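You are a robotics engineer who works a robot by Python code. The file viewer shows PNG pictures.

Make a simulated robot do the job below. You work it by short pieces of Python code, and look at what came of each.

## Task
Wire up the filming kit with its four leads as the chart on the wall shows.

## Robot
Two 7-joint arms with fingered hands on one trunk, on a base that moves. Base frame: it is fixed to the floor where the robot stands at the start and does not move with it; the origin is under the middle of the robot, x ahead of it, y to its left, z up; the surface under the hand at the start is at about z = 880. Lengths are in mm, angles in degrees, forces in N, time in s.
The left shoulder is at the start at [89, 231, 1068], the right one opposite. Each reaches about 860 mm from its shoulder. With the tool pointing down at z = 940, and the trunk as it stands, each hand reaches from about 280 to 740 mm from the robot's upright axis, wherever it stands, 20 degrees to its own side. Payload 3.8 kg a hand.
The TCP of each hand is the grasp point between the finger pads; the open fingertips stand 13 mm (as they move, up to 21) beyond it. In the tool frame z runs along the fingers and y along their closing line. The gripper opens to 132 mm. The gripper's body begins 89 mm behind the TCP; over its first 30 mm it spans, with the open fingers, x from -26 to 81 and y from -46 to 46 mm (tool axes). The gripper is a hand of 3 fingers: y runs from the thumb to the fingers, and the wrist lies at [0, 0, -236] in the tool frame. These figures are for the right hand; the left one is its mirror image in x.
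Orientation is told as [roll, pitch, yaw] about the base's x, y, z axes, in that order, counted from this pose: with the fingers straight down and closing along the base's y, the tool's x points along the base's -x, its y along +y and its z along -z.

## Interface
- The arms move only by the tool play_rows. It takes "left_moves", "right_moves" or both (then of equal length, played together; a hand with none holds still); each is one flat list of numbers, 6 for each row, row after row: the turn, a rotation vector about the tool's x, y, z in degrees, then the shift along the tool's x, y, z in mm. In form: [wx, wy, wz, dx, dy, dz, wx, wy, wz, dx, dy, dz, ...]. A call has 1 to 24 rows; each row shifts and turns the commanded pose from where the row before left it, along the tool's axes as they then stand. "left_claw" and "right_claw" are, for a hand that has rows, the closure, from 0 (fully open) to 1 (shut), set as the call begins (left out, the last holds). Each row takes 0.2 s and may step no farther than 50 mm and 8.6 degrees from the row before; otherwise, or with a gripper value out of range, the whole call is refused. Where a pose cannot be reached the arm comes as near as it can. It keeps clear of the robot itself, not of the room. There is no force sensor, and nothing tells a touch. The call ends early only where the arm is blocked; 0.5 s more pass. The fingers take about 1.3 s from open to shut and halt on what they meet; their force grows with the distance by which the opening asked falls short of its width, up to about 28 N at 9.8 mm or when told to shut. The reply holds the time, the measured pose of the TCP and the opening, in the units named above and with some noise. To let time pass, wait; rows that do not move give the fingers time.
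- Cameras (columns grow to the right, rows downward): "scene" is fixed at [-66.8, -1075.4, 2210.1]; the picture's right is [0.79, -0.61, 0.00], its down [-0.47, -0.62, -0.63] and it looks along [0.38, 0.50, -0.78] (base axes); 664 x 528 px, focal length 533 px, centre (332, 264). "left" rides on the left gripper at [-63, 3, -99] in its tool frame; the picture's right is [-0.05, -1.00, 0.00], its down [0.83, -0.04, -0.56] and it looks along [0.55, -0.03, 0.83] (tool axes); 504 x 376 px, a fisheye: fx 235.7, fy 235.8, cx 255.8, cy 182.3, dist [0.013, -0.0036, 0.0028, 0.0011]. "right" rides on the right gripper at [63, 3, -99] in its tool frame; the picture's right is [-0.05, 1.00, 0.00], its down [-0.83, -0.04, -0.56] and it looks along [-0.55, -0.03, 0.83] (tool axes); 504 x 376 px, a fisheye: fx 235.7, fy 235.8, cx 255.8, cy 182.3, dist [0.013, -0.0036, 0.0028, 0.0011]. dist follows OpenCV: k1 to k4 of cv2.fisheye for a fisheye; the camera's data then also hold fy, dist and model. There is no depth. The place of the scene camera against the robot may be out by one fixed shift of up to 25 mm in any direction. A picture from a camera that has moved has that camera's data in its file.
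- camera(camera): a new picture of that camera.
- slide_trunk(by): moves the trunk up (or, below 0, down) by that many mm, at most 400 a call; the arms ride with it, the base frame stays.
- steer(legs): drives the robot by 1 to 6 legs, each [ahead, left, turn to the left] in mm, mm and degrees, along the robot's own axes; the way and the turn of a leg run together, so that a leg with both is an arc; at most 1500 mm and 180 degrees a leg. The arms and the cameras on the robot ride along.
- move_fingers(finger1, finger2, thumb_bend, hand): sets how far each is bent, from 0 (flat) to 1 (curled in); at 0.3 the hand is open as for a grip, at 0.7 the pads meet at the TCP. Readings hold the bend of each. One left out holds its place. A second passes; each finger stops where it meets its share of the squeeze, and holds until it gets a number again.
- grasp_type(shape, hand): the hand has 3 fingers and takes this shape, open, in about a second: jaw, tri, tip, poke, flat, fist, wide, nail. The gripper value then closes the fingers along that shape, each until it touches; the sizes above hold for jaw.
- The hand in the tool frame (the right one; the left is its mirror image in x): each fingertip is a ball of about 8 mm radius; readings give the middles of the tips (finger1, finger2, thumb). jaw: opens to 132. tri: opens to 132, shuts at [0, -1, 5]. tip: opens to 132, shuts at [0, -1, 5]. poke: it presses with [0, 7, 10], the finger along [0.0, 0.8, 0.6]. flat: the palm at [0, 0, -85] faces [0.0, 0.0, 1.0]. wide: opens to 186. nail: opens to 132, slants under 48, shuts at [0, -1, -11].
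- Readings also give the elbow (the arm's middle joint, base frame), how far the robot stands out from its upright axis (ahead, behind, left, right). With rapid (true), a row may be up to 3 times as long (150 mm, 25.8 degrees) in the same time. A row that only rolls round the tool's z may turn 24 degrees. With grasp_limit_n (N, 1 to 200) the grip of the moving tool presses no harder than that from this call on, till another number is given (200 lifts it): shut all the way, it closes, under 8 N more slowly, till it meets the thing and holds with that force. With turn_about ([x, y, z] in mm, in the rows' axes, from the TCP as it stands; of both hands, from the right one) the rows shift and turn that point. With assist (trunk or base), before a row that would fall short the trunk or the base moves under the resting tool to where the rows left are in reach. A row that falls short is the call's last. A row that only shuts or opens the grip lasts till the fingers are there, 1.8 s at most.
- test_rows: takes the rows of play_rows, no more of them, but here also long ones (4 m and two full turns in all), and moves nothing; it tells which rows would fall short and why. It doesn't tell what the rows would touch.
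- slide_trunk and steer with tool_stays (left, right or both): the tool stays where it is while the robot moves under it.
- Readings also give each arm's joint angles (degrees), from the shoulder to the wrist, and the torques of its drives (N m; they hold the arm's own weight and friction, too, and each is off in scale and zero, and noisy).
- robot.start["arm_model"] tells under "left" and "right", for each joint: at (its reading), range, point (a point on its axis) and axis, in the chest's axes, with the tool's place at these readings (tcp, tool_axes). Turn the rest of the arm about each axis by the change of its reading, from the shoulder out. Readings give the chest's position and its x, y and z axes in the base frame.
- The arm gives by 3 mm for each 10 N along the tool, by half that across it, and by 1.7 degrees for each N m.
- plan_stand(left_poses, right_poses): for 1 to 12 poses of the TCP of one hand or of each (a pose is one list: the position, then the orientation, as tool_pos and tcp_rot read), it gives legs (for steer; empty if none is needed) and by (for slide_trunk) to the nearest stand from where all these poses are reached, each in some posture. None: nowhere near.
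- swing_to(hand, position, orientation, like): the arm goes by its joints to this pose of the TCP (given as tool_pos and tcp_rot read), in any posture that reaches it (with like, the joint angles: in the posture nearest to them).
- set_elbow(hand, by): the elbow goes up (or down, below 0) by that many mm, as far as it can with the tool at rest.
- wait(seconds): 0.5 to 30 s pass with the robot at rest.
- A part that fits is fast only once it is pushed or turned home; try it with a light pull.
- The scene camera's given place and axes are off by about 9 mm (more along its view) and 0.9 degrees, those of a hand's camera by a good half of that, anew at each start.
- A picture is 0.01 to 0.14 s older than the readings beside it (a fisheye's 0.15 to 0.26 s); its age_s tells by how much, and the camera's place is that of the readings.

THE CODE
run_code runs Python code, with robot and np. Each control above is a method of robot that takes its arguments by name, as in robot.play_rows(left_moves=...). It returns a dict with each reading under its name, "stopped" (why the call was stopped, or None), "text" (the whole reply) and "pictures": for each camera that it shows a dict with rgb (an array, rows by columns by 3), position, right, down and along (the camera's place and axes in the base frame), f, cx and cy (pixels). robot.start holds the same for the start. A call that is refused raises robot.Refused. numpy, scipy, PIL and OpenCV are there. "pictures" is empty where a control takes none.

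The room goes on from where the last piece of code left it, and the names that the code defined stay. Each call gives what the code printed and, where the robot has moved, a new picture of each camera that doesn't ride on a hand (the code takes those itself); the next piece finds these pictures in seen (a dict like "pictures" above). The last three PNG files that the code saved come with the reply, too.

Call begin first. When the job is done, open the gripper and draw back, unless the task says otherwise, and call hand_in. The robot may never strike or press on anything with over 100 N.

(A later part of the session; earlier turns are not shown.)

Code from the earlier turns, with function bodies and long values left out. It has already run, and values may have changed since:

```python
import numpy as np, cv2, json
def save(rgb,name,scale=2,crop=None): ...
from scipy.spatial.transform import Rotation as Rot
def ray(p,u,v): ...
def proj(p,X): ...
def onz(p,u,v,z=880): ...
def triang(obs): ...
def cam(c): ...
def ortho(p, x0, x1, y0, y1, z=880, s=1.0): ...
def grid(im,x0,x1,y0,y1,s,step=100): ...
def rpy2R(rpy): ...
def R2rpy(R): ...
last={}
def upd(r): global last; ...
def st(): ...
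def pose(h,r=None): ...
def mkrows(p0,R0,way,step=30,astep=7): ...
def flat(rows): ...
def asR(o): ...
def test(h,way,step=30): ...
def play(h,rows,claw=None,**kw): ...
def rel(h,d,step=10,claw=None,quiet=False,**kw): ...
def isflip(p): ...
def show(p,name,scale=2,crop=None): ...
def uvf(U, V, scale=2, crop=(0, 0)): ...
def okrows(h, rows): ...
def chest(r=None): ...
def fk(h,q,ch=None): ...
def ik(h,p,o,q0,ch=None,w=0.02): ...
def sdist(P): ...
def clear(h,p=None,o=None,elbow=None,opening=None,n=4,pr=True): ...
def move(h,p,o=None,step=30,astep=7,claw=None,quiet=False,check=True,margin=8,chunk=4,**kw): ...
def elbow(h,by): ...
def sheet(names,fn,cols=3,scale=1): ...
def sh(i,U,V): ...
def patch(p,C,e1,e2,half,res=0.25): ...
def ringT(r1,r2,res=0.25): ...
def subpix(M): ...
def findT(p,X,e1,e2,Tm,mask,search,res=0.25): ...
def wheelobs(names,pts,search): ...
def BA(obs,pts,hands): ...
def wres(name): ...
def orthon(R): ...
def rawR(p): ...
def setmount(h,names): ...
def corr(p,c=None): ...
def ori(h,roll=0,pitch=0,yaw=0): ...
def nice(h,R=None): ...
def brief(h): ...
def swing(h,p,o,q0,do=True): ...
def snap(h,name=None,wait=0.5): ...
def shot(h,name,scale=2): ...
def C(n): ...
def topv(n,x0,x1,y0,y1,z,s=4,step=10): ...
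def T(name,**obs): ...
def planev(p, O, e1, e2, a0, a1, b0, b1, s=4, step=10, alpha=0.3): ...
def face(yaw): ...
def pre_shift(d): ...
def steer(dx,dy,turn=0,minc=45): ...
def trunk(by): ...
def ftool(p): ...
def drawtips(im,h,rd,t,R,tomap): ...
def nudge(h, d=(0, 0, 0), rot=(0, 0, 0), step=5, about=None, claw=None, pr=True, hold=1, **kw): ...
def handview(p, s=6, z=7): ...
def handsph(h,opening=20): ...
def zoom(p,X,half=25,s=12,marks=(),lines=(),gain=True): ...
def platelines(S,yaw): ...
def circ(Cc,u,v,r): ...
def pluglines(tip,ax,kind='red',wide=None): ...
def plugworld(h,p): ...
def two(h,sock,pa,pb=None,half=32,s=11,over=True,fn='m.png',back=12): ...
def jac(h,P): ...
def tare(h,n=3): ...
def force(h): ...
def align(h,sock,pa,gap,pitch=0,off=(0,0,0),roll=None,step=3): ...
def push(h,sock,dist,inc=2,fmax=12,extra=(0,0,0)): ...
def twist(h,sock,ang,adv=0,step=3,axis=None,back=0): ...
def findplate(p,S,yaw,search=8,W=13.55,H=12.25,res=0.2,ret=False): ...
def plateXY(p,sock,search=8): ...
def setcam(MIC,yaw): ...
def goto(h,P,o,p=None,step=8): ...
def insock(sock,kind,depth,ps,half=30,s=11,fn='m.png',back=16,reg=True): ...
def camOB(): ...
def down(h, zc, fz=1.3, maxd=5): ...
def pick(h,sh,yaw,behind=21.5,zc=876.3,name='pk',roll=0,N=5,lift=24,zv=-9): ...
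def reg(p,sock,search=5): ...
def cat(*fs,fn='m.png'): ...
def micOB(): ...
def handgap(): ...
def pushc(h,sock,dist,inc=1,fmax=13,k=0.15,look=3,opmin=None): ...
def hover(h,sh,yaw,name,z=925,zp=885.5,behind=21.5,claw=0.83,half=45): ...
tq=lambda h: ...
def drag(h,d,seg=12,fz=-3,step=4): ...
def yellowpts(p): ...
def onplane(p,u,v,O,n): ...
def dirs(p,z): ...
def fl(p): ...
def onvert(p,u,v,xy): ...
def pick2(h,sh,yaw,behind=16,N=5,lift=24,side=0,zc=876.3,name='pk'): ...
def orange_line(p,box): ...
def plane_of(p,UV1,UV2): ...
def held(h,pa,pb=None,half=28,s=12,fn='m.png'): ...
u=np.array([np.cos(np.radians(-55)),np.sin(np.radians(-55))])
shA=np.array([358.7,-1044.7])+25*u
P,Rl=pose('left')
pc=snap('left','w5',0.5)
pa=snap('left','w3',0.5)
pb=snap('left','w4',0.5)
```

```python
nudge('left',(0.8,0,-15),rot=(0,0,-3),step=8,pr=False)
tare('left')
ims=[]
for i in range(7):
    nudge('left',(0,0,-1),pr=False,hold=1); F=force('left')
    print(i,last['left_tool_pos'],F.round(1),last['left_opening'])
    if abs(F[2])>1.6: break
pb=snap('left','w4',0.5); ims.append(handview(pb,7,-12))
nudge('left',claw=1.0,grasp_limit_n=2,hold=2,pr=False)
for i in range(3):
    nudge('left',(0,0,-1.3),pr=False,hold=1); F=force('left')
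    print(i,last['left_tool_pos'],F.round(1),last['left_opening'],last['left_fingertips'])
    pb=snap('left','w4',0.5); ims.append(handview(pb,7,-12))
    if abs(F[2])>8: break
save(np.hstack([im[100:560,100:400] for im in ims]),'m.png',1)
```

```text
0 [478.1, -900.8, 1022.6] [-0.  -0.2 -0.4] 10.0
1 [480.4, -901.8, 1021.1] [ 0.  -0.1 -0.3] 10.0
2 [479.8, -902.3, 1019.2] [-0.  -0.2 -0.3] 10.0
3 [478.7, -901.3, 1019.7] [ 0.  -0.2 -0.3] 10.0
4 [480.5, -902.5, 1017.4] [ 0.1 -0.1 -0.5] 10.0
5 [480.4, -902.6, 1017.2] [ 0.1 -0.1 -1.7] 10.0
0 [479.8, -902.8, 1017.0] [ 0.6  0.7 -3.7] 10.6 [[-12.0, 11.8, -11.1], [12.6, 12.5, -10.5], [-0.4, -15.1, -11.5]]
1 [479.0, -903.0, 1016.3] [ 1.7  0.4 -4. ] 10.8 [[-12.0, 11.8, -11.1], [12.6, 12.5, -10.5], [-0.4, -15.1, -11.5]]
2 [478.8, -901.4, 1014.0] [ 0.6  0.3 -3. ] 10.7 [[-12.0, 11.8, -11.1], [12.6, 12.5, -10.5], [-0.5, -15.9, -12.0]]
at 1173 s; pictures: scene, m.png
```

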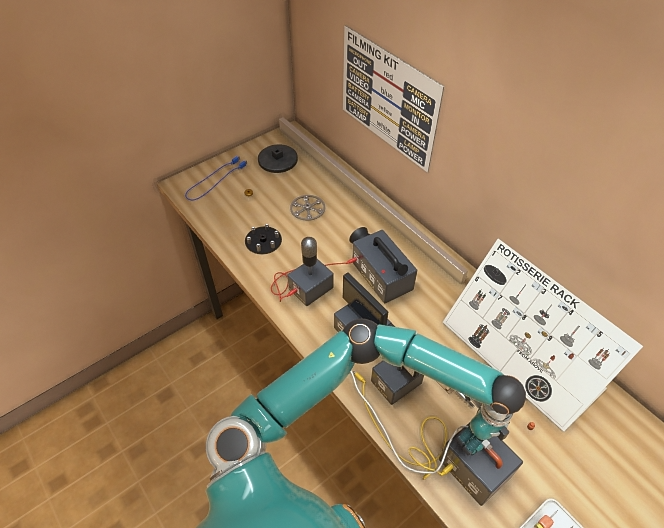

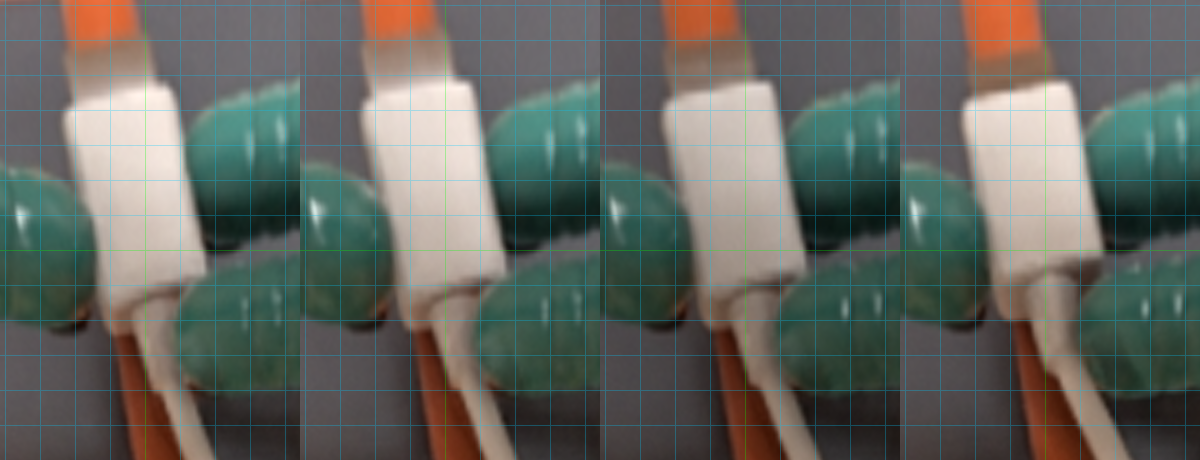

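```python
ims=[handview(pb,7,-12)]
for i in range(2):
    nudge('left',(0.3,0,-1.2),pr=False,hold=1); F=force('left')
    print(i,last['left_tool_pos'],F.round(1),last['left_opening'],last['left_fingertips'])
    pb=snap('left','w4',0.5); ims.append(handview(pb,7,-12))
    if abs(F[2])>8: break
save(np.hstack([im[100:560,100:400] for im in ims]),'m.png',1)
move('right',[400,-1130,1030],ori('right',0,-30,70),claw=0.3)
move('right',[470,-1040,1010],ori('right',0,-45,88),step=20); handgap()
pr=snap('right','w6',0.5)
save(zoom(pr,[480,-922,1024],half=30,s=12)[0],'a.png',1)
```

```text
0 [480.4, -902.4, 1012.6] [ 0.1  0.2 -3.3] 11.2 [[-12.0, 11.8, -11.1], [11.9, 12.5, -11.3], [-0.5, -15.9, -12.0]]
1 [480.5, -902.6, 1012.1] [ 1.3 -0.7 -4.3] 11.2 [[-12.0, 11.8, -11.1], [11.9, 12.5, -11.3], [0.1, -14.5, -12.4]]
right pos [400.3, -1130.6, 1029.9] ori [  0.1 -29.8  70. ] open 88.9 q [116.4, 103.9, -91.0, 118.9, 124.2, -61.3, -126.4] elb [110.8, -1402.7, 1245.8] t 1178.0
 clear [(101, ('tip', 'tray')), (117, ('fing', 'tray')), (129, ('tip', 'battery'))]
right pos [471.4, -1039.1, 1011.0] ori [ -0.1 -44.8  87.7] open 88.9 q [108.2, 84.1, -89.9, 99.6, 144.2, -55.7, -156.9] elb [213.8, -1362.2, 1224.3] t 1179.7
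 clear [(36, ('tip', 'battery')), (54, ('fing', 'battery')), (66, ('tip', 'bathandle'))]
hand gap 102
at 1180 s; pictures: scene, m.png, a.png
```

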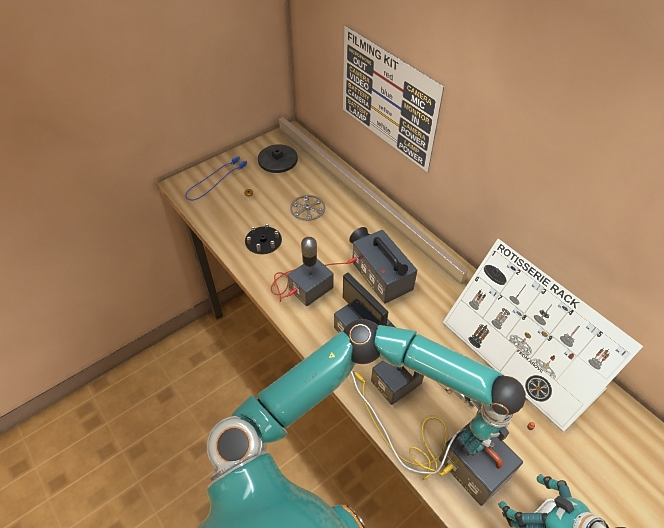

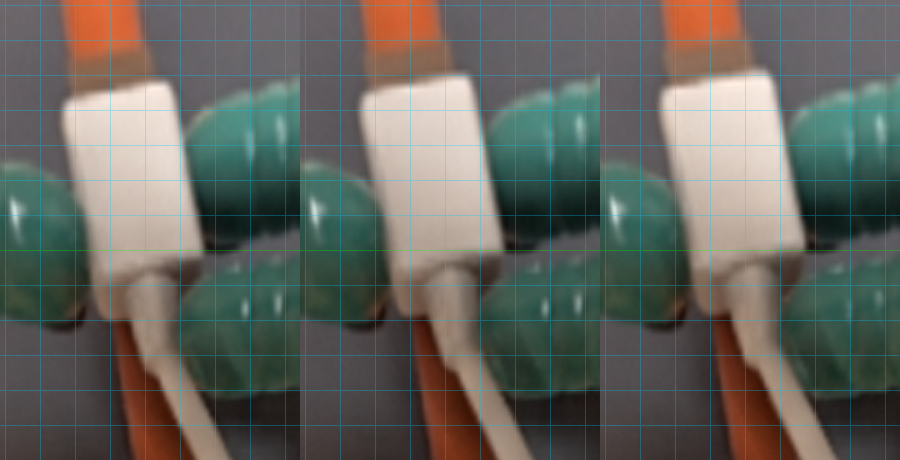

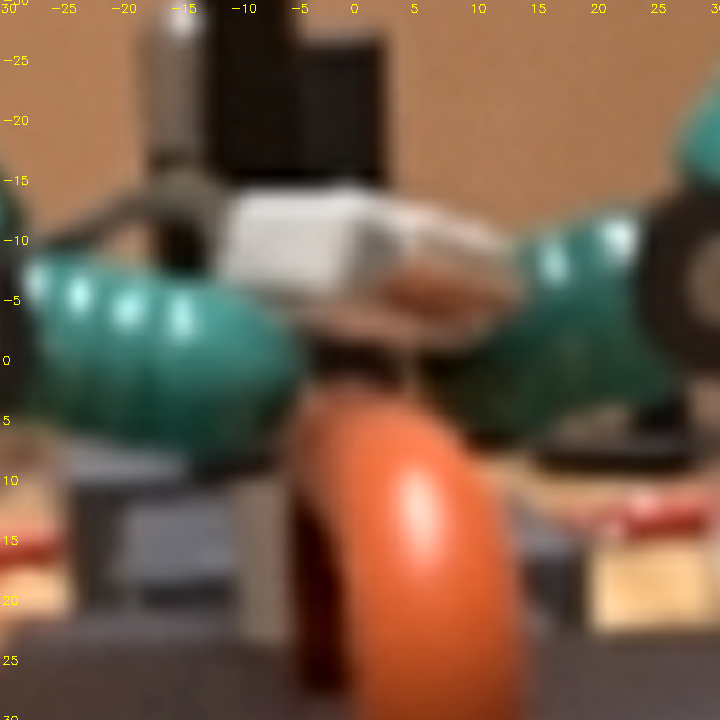

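```python
pb=snap('left','w4',0.5); print(last['left_opening'],last['left_fingertips'],last['left_tool_pos'],force('left'))
save(handview(pb,9,-16),'m.png',1)
pr=snap('right','w6',0.5)
save(zoom(pr,[480,-922,1024],half=30,s=12)[0],'a.png',1)
```

```text
8.8 [[-12.8, 12.8, -10.9], [12.1, 10.7, -11.3], [-0.3, -13.4, -12.6]] [479.1, -902.8, 1011.6] [ 1.6  0.1 -0.8]
at 1181 s; pictures: scene, m.png, a.png
```

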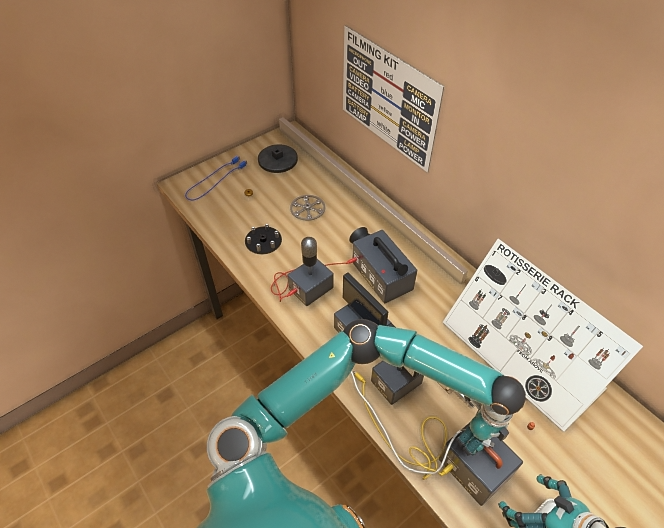

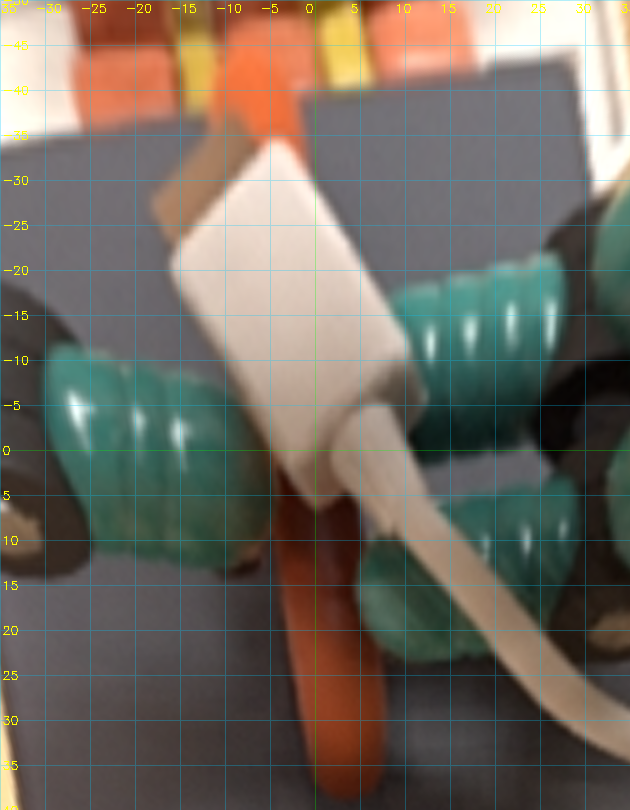

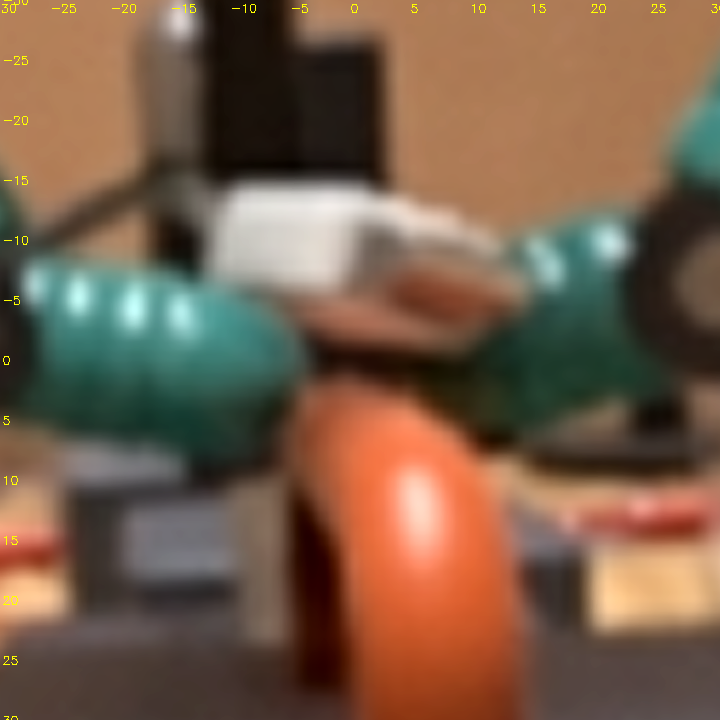

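```python
move('right',[400,-1150,1080],ori('right',0,-20,60),step=25)
nudge('left',(0,4,10),step=4,claw=0.965,grasp_limit_n=2)
pa=snap('left','w4',0.5)
nudge('left',(-35,8,8),step=5)
pb=snap('left','w5',0.5)
save(np.hstack([fl(pa),fl(pb)]),'m.png',1)
```

```text
right pos [399.1, -1149.9, 1078.8] ori [ -0.2 -20.   60.2] open 88.9 q [121.3, 100.8, -85.9, 116.3, 118.6, -75.9, -108.7] elb [117.9, -1395.0, 1263.8] t 1183.6
 clear [(151, ('tip', 'tray')), (156, ('tip', 'battery')), (167, ('fing', 'tray'))]
left [480.9, -897.9, 1019.0] [  0.1  -0.1 -97.5] op 5.3 tq [17.32, 4.68, 5.97, -1.95, 0.06, -0.01, -0.04] tips [[-12.4, 9.1, -10.6], [11.7, 9.2, -11.3], [1.1, -12.6, -11.8]]
left [446.2, -890.4, 1028.3] [  0.1  -0.2 -97.7] op 4.2 tq [16.24, 4.36, 6.22, -1.99, 0.07, 0.01, -0.05] tips [[-12.0, 9.5, -11.2], [11.7, 9.2, -11.3], [1.1, -12.6, -11.8]]
at 1188 s; pictures: scene, m.png
```

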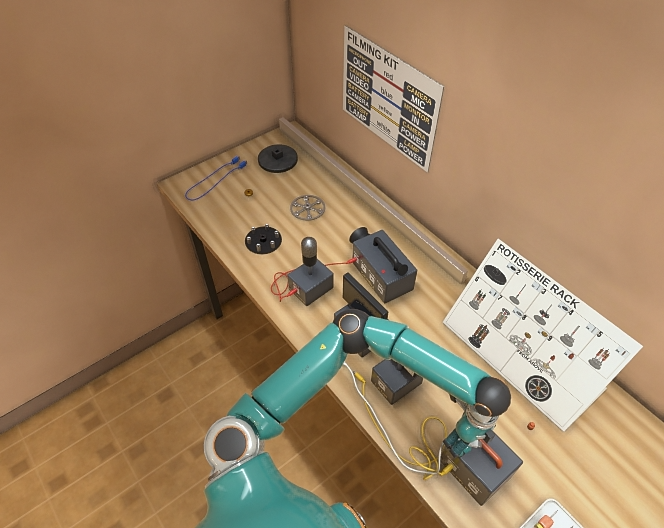

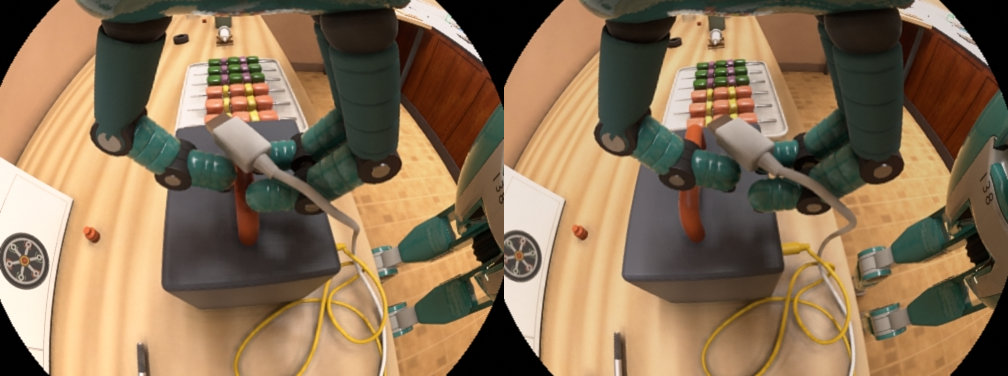

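```python
ims=[]
for P,yw in (([385,-925,1026],-75),([368,-975,1015],-40),([368,-985,950],-32),([370,-988,900],-30)):
    move('left',P,ori('left',0,0,yw),step=7,astep=3,margin=4,chunk=12)
    pb=snap('left','w5',0.5); ims.append(fl(pb))
save(np.vstack([np.hstack(ims[:2]),np.hstack(ims[2:])]),'m.png',1)
```

```text
left pos [383.5, -924.5, 1025.1] ori [  0.   -0.2 -75.1] open 5.2 q [124.6, 33.6, -75.9, 93.3, 107.8, -90.8, -78.2] elb [339.6, -627.2, 1247.8] t 1190.7
 clear [(46, ('fing', 'bathandle')), (47, ('fing', 'battery')), (48, ('tip', 'battery'))]
left pos [367.5, -976.9, 1015.6] ori [  0.3   0.5 -40. ] open 5.2 q [128.7, 25.2, -80.4, 86.8, 110.6, -87.0, -41.9] elb [329.7, -680.0, 1259.5] t 1194.0
 clear [(50, ('fing', 'battery')), (52, ('tip', 'battery')), (68, ('fing', 'bathandle'))]
left pos [368.9, -984.7, 950.8] ori [ -0.1   0.  -32. ] open 5.2 q [123.8, 22.3, -85.2, 88.1, 105.5, -80.1, -32.1] elb [341.6, -688.2, 1232.1] t 1196.9
 clear [(20, ('fing', 'battery')), (34, ('tip', 'battery')), (60, ('body', 'battery'))]
left pos [370.1, -988.9, 899.2] ori [ -0.   -0.1 -29.9] open 5.2 q [119.4, 19.5, -88.1, 87.1, 100.9, -76.6, -29.4] elb [343.2, -697.4, 1199.9] t 1199.4
 clear [(18, ('fing', 'battery')), (24, ('body', 'battery')), (26, ('hbox', 'battery'))]
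at 1200 s; pictures: scene, m.png
```

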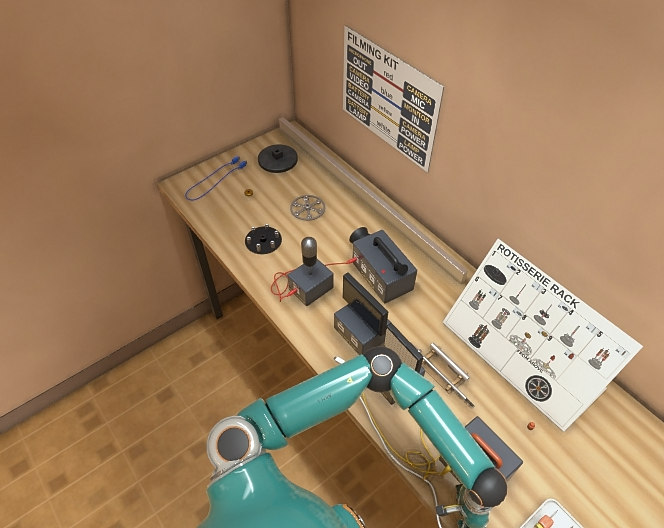

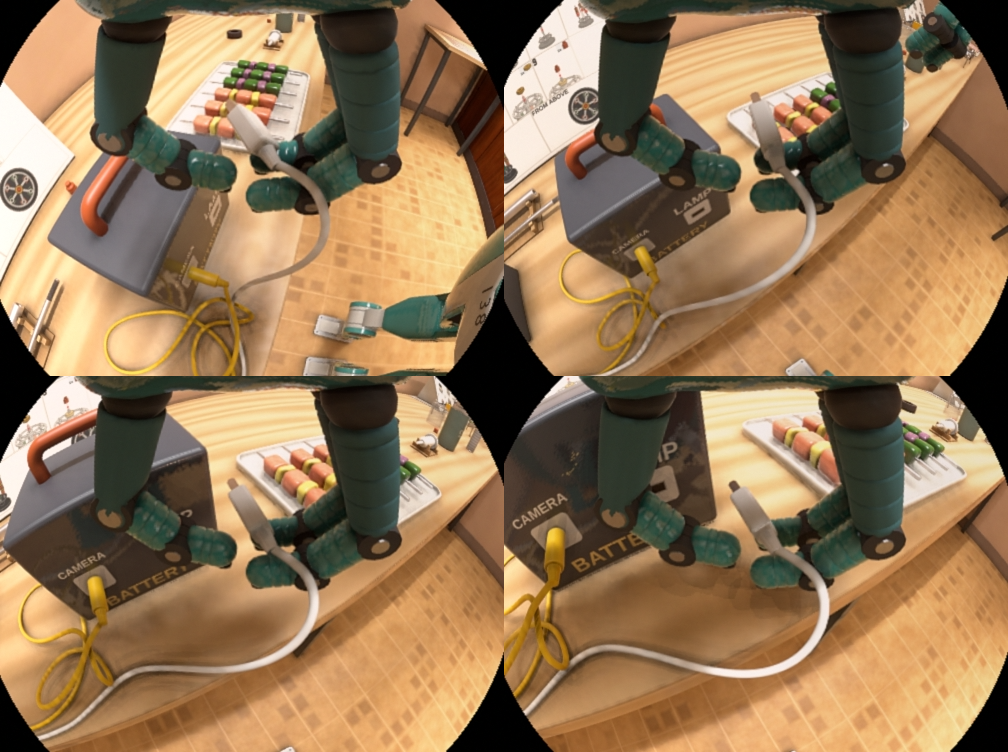

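```python
ims=[]
for P,yw in (([372,-1020,899],-50),([385,-1026,898],-82)):
    move('left',P,ori('left',0,0,yw),step=7,astep=3,margin=4,chunk=12)
    pb=snap('left','w5',0.5); ims.append(fl(pb))
save(np.hstack(ims),'m.png',1)
```

```text
Traceback (most recent call last):
  File "code178", line 3, in <module>
    move('left',P,ori('left',0,0,yw),step=7,astep=3,margin=4,chunk=12)
    ~~~~^^^^^^^^^^^^^^^^^^^^^^^^^^^^^^^^^^^^^^^^^^^^^^^^^^^^^^^^^^^^^^
  File "code15", line 13, in move
    if b[0][0]<margin: raise RuntimeError('hand too near at t=%.1f %s'%(t,b))
                       ^^^^^^^^^^^^^^^^^^^^^^^^^^^^^^^^^^^^^^^^^^^^^^^^^^^^^^
RuntimeError: hand too near at t=1.0 [(3, ('fing', 'battery')), (20, ('body', 'battery')), (22, ('fing', 'tray')), (27, ('tip', 'tray'))]
at 1200 s; pictures: scene
```

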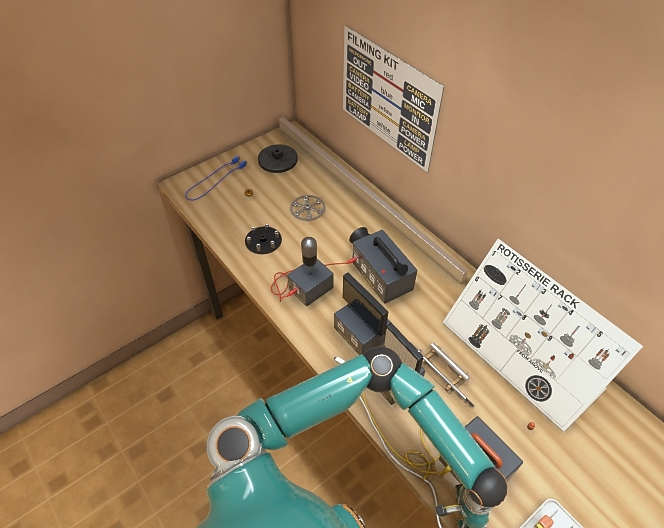

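```python
move('left',[371,-985,897],ori('left',0,0,-18),step=7,astep=3,margin=4)
ims=[]
for c in (0.8,0.65,0.5):
    nudge('left',claw=c,grasp_limit_n=200,hold=3,pr=True)
    pb=snap('left','w5',0.5); ims.append(fl(pb))
save(np.hstack(ims),'m.png',1)
```

```text
left pos [370.6, -984.7, 897.3] ori [  0.    0.  -17.9] open 5.2 q [120.7, 20.4, -89.5, 88.0, 102.0, -75.3, -17.5] elb [344.5, -695.6, 1203.2] t 1201.1
 clear [(20, ('hbox', 'battery')), (25, ('body', 'battery')), (28, ('fing', 'battery'))]
left [370.7, -984.8, 897.3] [  0.1   0.  -18. ] op 26.1 tq [15.29, 5.21, 6.17, -1.69, 0.05, 0.1, 0.0] tips [[-12.0, 21.1, -11.2], [11.6, 21.0, -10.9], [0.8, -23.0, -12.2]]
left [370.7, -984.8, 897.3] [  0.1   0.  -18. ] op 47.5 tq [15.32, 5.33, 6.25, -1.59, 0.03, 0.08, 0.0] tips [[-12.3, 30.8, -11.0], [12.0, 30.8, -10.4], [-0.2, -31.4, -12.4]]
left [370.7, -984.8, 897.3] [  0.1   0.  -18. ] op 66.4 tq [15.26, 5.33, 6.21, -1.55, 0.03, 0.1, 0.0] tips [[-11.8, 41.9, 1.4], [11.9, 40.5, 1.9], [-0.6, -41.4, 0.3]]
at 1207 s; pictures: scene, m.png
```

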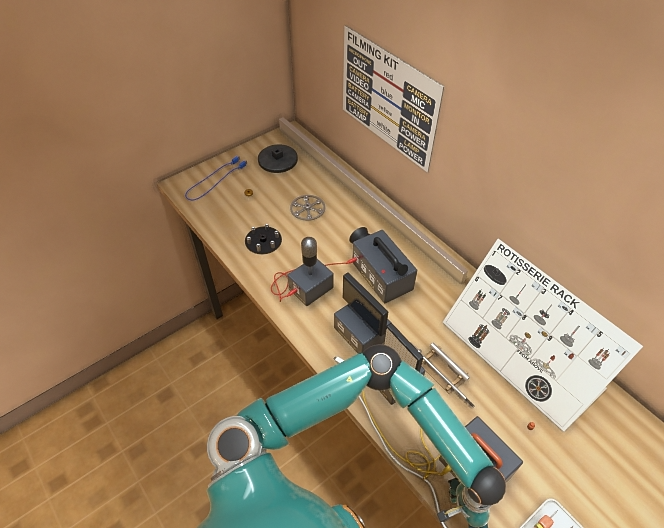

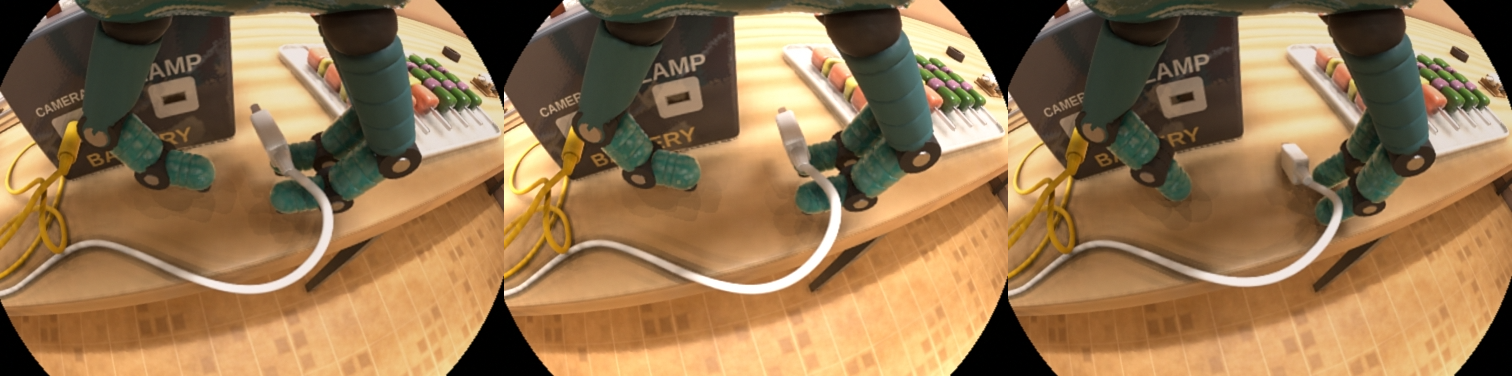

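```python
nudge('left',(-1,-8,3),claw=0.35,hold=3,step=3)
pa=snap('left','w5',0.5)
nudge('left',(0,-3,25),hold=1,step=8)
pb=snap('left','w5',0.5)
save(np.hstack([fl(pa),fl(pb)]),'a.png',1)
save(topv(pb,300,440,-1060,-900,886,s=6,step=10),'m.png',1); print(pb['position'])
```

```text
left [370.0, -991.6, 901.2] [  0.1   0.  -18. ] op 85.2 tq [15.49, 5.5, 6.11, -1.56, 0.06, 0.1, 0.0] tips [[-11.5, 51.2, 5.7], [12.0, 50.4, 5.1], [-0.2, -52.3, 3.9]]
left [369.7, -995.8, 926.0] [  0.   -0.1 -18. ] op 85.2 tq [14.74, 6.15, 6.1, -1.92, 0.07, 0.0, -0.04] tips [[-11.5, 51.2, 5.7], [11.5, 51.5, 5.9], [-0.2, -52.3, 3.9]]
[ 300.  -978.9 1027.4]
at 1211 s; pictures: scene, a.png, m.png
```

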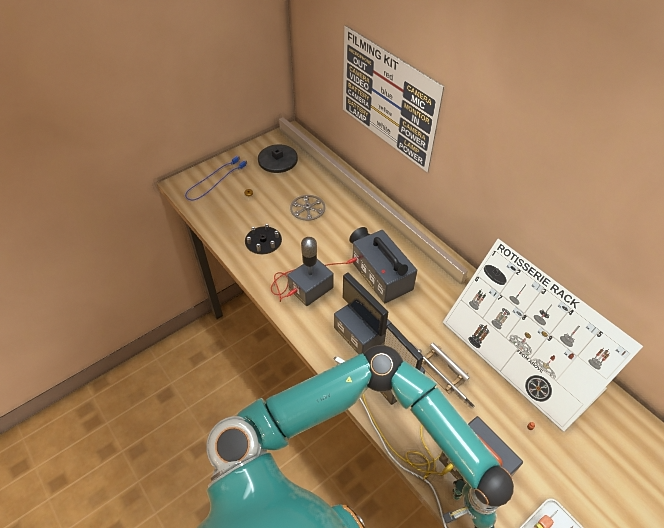

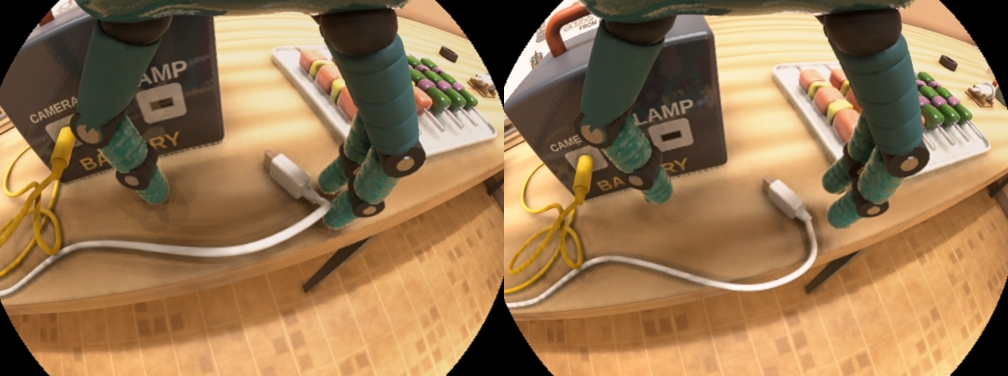

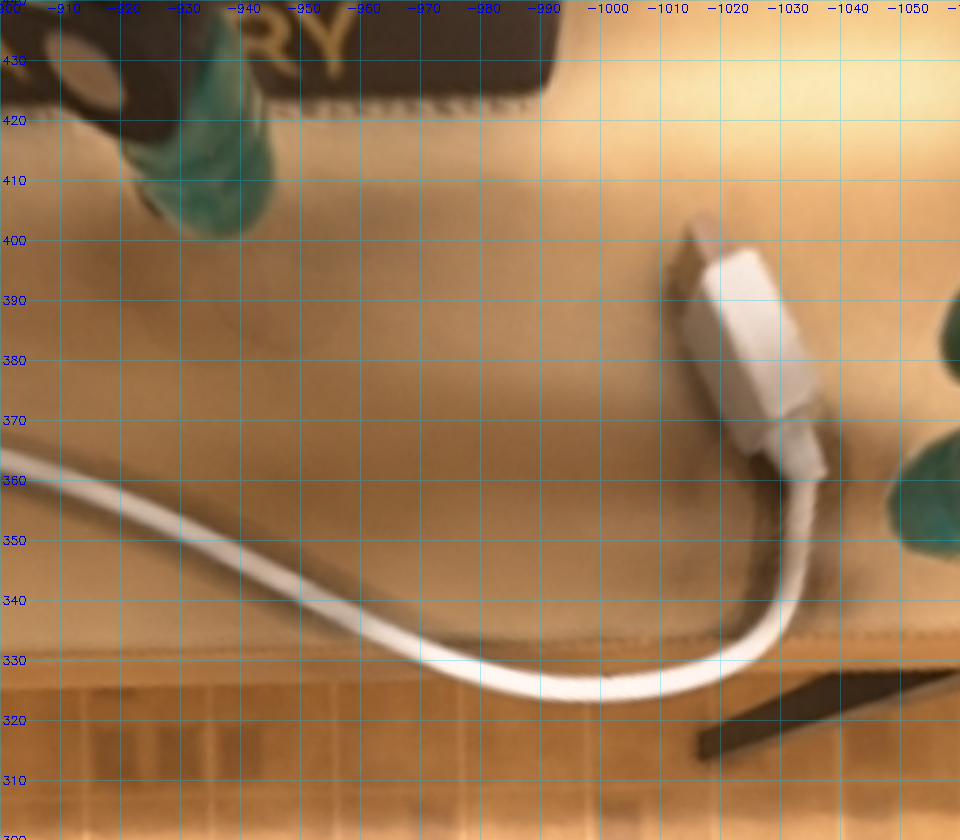

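```python
nudge('left',(0,-12,12),pr=False)
move('left',[372,-1020,1005],ori('left',0,0,10),step=15)
upd(robot.grasp_type(shape='jaw',hand='left'))
nudge('left',claw=0.82,hold=4,pr=False)
move('left',[378,-1023,930],ori('left',0,0,20),step=15,margin=3)
pb=snap('left','w5',0.5)
save(topv(pb,340,420,-1060,-980,896,s=9,step=10),'m.png',1); print(pb['position'])
clear('left',np.array([378,-1023,893.]),ori('left',0,0,20),n=4)
```

```text
left pos [372.6, -1021.5, 1004.2] ori [-0.1  0.  10. ] open 85.2 q [130.8, 17.2, -84.6, 76.9, 112.6, -83.6, 5.2] elb [321.7, -726.9, 1259.5] t 1213.7
 clear [(54, ('tip', 'battery')), (60, ('fing', 'battery')), (80, ('tip', 'tray'))]
left pos [379.3, -1021.0, 928.8] ori [ 0.1 -0.1 19.8] open 24.8 q [126.9, 14.7, -90.5, 77.7, 109.2, -76.5, 15.6] elb [327.6, -737.0, 1225.9] t 1219.2
 clear [(28, ('fing', 'tray')), (28, ('tip', 'tray')), (44, ('tip', 'battery'))]
[  314.  -1051.5  1030.2]
 clear [(8, ('fing', 'tray')), (17, ('tip', 'tray')), (19, ('hbox', 'battery')), (30, ('body', 'battery'))]
at 1220 s; pictures: scene, m.png
```

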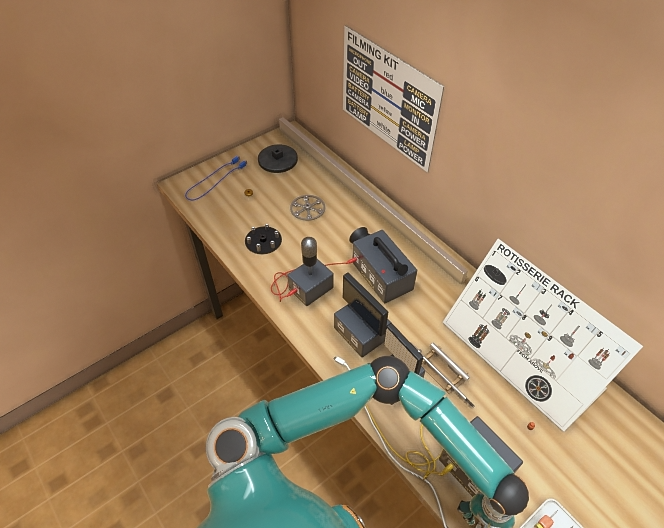

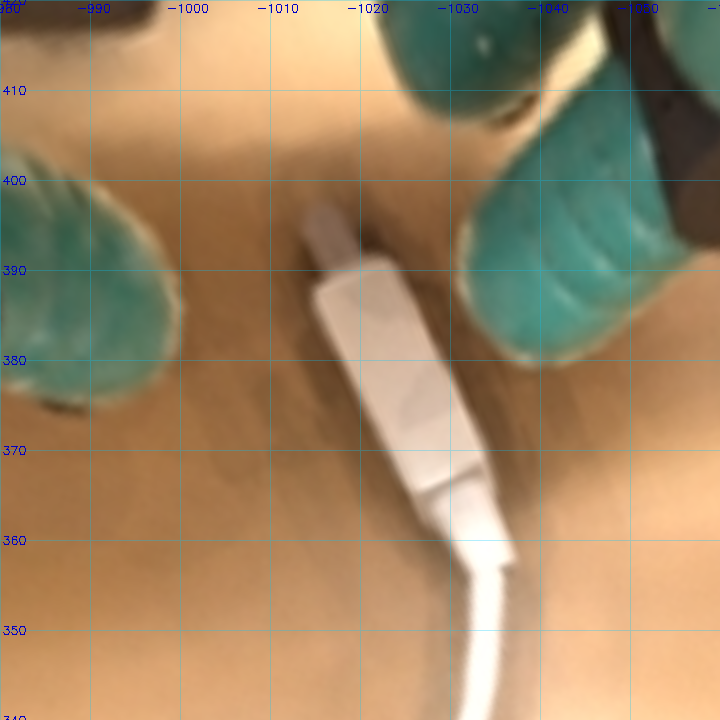

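```python
def jawpick(h,c,yaw,N=10,lift=16,p=None):
    o=ori(h,0,0,yaw)
    goto(h,[c[0],c[1],915],o,p=p)
    tare(h)
    goto(h,[c[0],c[1],896.5],o,step=5)
    down(h,893,maxd=6)
    nudge(h,(0,0,0.7),pr=False)
    pa=snap(h,'j1',0.5)
    nudge(h,claw=1.0,grasp_limit_n=N,hold=4)
    pb=snap(h,'j2',0.5)
    nudge(h,(0,0,lift),step=8)
    pc=snap(h,'j3',0.5)
    save(np.hstack([handview(p,6,5) for p in (pa,pb,pc)]),'m.png',1)
jawpick('left',(378.3,-1024.3),23,p=pb)
```

```text
touch [377.3, -1024.8, 895.0] [-0.3 -0.  -4.6]
left [376.5, -1025.3, 894.8] [ 0.1  0.2 23.2] op 6.3 tq [14.0, 5.16, 4.96, -1.86, 0.04, 0.05, 0.01] tips [[-12.2, 11.1, 5.0], [12.1, 9.1, 4.5], [0.1, -11.2, 3.6]]
left [376.8, -1025.3, 910.2] [ 0.1  0.2 23.2] op 6.4 tq [15.46, 6.34, 5.99, -2.2, 0.09, 0.04, -0.01] tips [[-12.2, 11.1, 5.0], [12.1, 9.1, 4.5], [0.1, -11.2, 3.6]]
at 1231 s; pictures: scene, m.png
```

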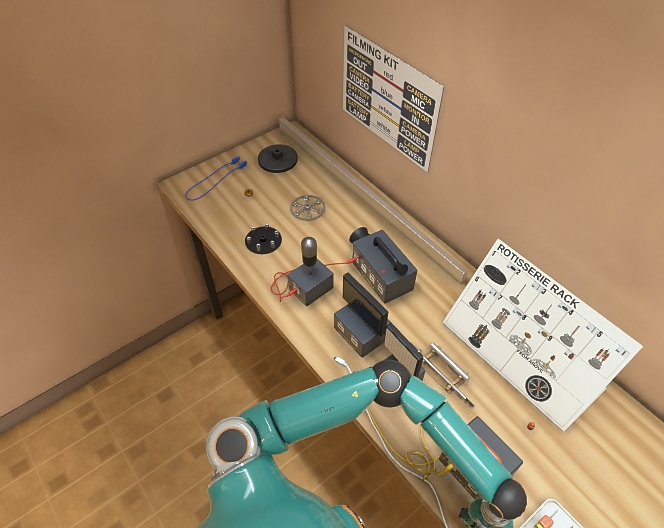

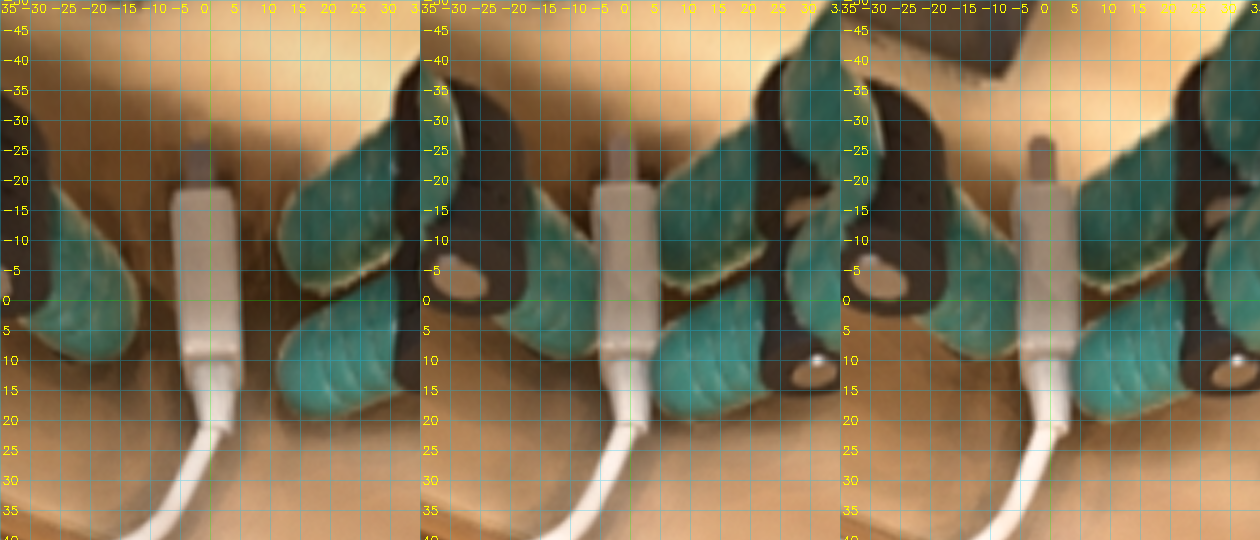

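```python
move('left',[362,-1030,935],ori('left',0,0,-10),step=10,margin=4)
move('left',[358,-1036,935],ori('left',0,0,-100),step=10,astep=5,margin=4)
pa=snap('left','j1',0.5)
def rolled(h,yaw,roll):  # roll about the plug axis (positive: top of plug goes to the plug's right)
    a=np.array([np.cos(np.radians(yaw)),np.sin(np.radians(yaw)),0])
    return Rot.from_rotvec(np.radians(roll)*a).as_matrix()@ori(h,0,0,yaw)
R60=rolled('left',-90,62); print(R60.round(2))
print(test('left',[([400,-1028,930],R60),([402,-1025,900],R60)]))
move('left',[400,-1028,930],R60,step=10,astep=5,margin=4)
pb=snap('left','j2',0.5)
save(np.hstack([fl(pa),fl(pb)]),'m.png',1)
```

```text
left pos [363.3, -1031.0, 932.8] ori [ -0.1  -0.4 -10.3] open 6.4 q [125.8, 13.9, -87.5, 79.5, 106.7, -78.1, -11.0] elb [332.4, -736.9, 1222.8] t 1232.5
 clear [(30, ('tip', 'tray')), (31, ('fing', 'tray')), (45, ('fing', 'battery'))]
left pos [357.7, -1035.4, 935.5] ori [  0.    0.  -99.8] open 6.4 q [121.6, 12.6, -81.2, 79.0, 101.3, -83.6, -98.9] elb [332.4, -737.9, 1199.7] t 1237.6
 clear [(34, ('tip', 'tray')), (45, ('fing', 'tray')), (48, ('fing', 'battery'))]
[[ 0.  -0.5  0.9]
 [-1.  -0.   0. ]
 [ 0.  -0.9 -0.5]]
every row is in reach
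left fingertips at the last pose, as now bent (base frame): [[401.0, -1013.0, 888.0], [402.0, -1037.0, 889.0], [411.0, -1025.0, 909.0]]
left pos [399.5, -1028.8, 930.7] ori [ 62.2  -0.1 -90.1] open 6.4 q [135.5, -0.5, -105.3, 102.0, 54.1, -92.4, -40.0] elb [289.0, -817.7, 1230.2] t 1241.6
 clear [(29, ('tip', 'battery')), (30, ('fing', 'tray')), (31, ('tip', 'tray'))]
at 1242 s; pictures: scene, m.png
```

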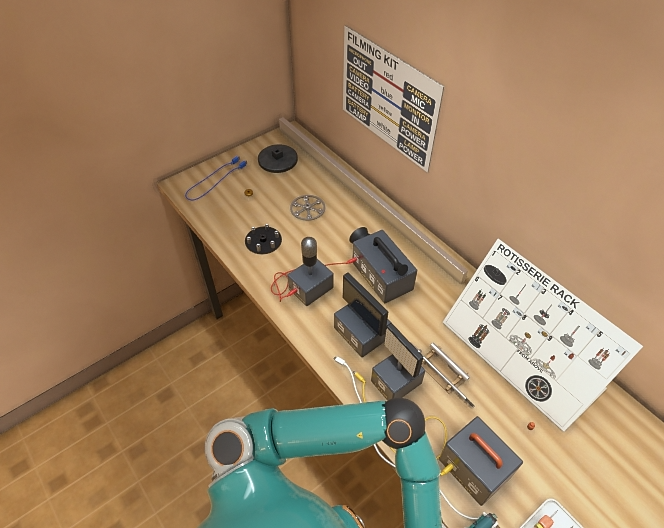

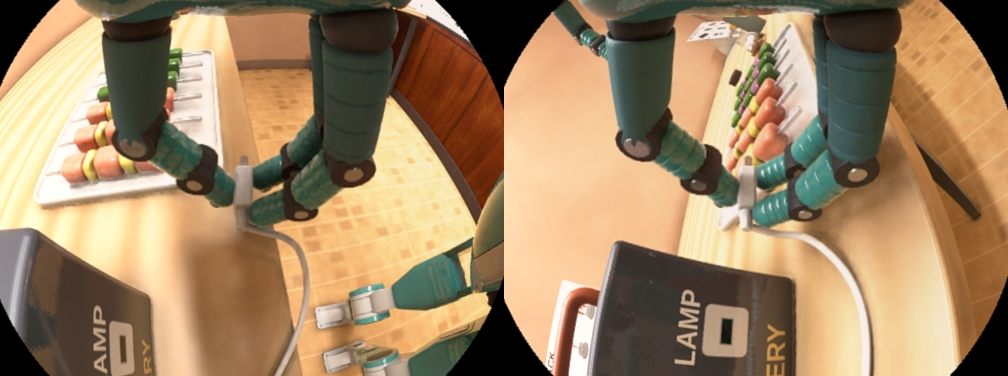

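```python
move('right',[230,-1280,1150],ori('right',0,-10,20))
move('left',[358,-1036,940],ori('left',0,0,-80),step=10,astep=5,margin=4)
move('left',[362,-1028,935],ori('left',0,0,-10),step=10,astep=5,margin=4)
move('left',[372,-995,925],ori('left',0,0,5),step=10,astep=5,margin=4)
r=robot.steer(legs=[[0,-90,0]],tool_stays='left'); upd(r); print(r['stopped']); brief('right')
R48=rolled('left',5,48)
print(test('left',[([374,-990,925],R48),([374,-990,900],R48)]))
move('left',[374,-990,925],R48,step=10,astep=5,margin=4); handgap()
pb=snap('left','j2',0.5); show(pb,'m')
```

```text
right pos [231.2, -1281.7, 1150.9] ori [  0.5 -10.3  20. ] open 88.9 q [130.6, 128.6, -68.3, 123.9, 124.7, -110.9, -77.1] elb [-27.8, -1415.2, 1215.3] t 1244.1
 clear [(251, ('tip', 'tray')), (265, ('fing', 'tray')), (341, ('tip', 'battery'))]
left pos [358.1, -1034.8, 941.0] ori [ -0.2  -0.1 -79.9] open 6.4 q [120.8, 12.6, -78.9, 78.9, 100.0, -85.7, -78.8] elb [335.2, -736.8, 1197.0] t 1247.5
 clear [(33, ('fing', 'battery')), (33, ('tip', 'tray')), (47, ('fing', 'tray'))]
left pos [363.5, -1029.8, 934.3] ori [ 0.3  0.1 -9.8] open 6.4 q [122.6, 13.5, -83.7, 79.2, 103.2, -81.8, -9.9] elb [332.9, -737.6, 1208.5] t 1251.5
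 clear [(32, ('fing', 'tray')), (32, ('tip', 'tray')), (45, ('fing', 'battery'))]
left pos [372.1, -993.6, 924.8] ori [-0.  -0.4  4.8] open 6.4 q [122.1, 19.8, -86.1, 86.3, 102.9, -79.1, 5.0] elb [340.7, -702.2, 1213.1] t 1252.9
 clear [(33, ('tip', 'battery')), (38, ('fing', 'battery')), (44, ('hbox', 'battery'))]
None
right pos [231.6, -1371.0, 1150.1] ori [  0.4 -10.1  20. ] open 88.9 q [130.4, 128.5, -68.6, 124.0, 124.6, -110.7, -77.2] elb [-26.3, -1502.1, 1215.4] t 1255.7
every row is in reach
left fingertips at the last pose, as now bent (base frame): [[364.0, -994.0, 888.0], [388.0, -992.0, 889.0], [374.0, -979.0, 906.0]]
left pos [375.7, -989.7, 924.4] ori [48.  -0.1  4.9] open 6.4 q [131.3, -2.5, -112.0, 58.3, 120.0, -109.6, -10.4] elb [289.9, -908.9, 1201.5] t 1258.5
 clear [(19, ('fing', 'tray')), (29, ('tip', 'battery')), (33, ('fing', 'battery'))]
hand gap 180
at 1259 s; pictures: scene, m.png
```

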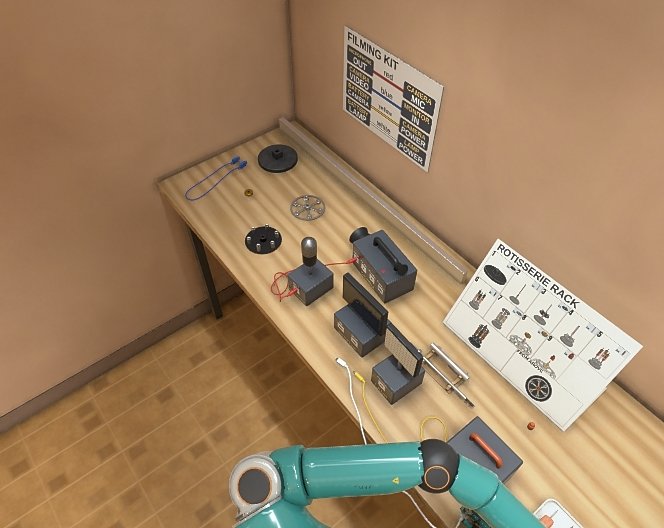

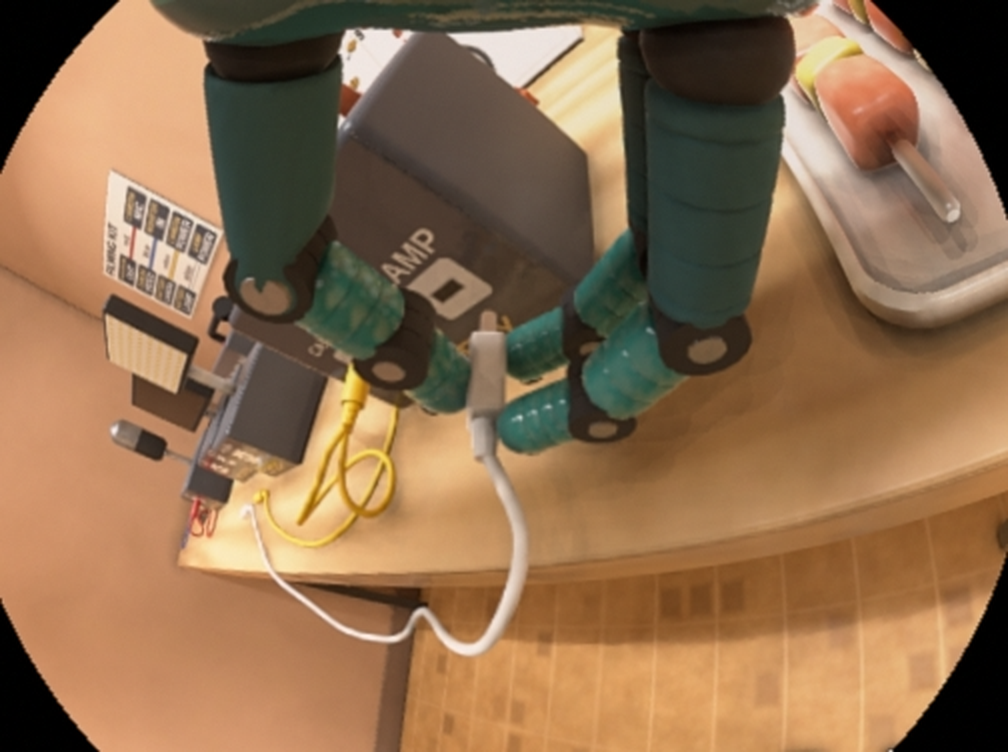

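```python
move('left',[375,-990,1000],ori('left',0,0,0),step=12,astep=5,margin=4)
move('left',[395,-900,1200],ori('left',0,-35,-10),step=15,astep=4)
sc=robot.camera(camera='scene')['pictures']['scene']; a=sc['rgb'][250:528,250:530]
move('left',[398,-700,1420],ori('left',0,-65,-10),step=15,astep=4)
sc=robot.camera(camera='scene')['pictures']['scene']; b=sc['rgb'][250:528,250:530]
save(np.hstack([a,b]),'m.png',2); print(last['left_opening'])
```

```text
left pos [376.3, -989.1, 1000.8] ori [0.1 0.2 0.1] open 6.4 q [135.8, 38.7, -95.3, 100.4, 117.9, -74.3, -7.0] elb [313.7, -702.0, 1305.6] t 1262.3
 clear [(30, ('tip', 'battery')), (40, ('fing', 'battery')), (78, ('tip', 'bathandle'))]
left pos [392.5, -898.3, 1198.5] ori [  0.  -35.  -10.2] open 6.4 q [150.3, 64.9, -82.7, 119.8, 101.9, -82.4, -11.5] elb [218.5, -580.7, 1368.0] t 1266.2
 clear [(174, ('tip', 'bathandle')), (189, ('fing', 'bathandle')), (196, ('tip', 'battery'))]
left pos [400.4, -700.6, 1420.3] ori [  0.1 -65.1  -9.8] open 6.4 q [150.4, 94.4, -62.0, 110.5, 94.2, -88.3, -45.0] elb [118.1, -459.7, 1312.5] t 1270.7
 clear [(311, ('tip', 'lamppanel')), (321, ('fing', 'lamppanel')), (352, ('hcam', 'lamppanel'))]
6.4
at 1271 s; pictures: scene, m.png
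```

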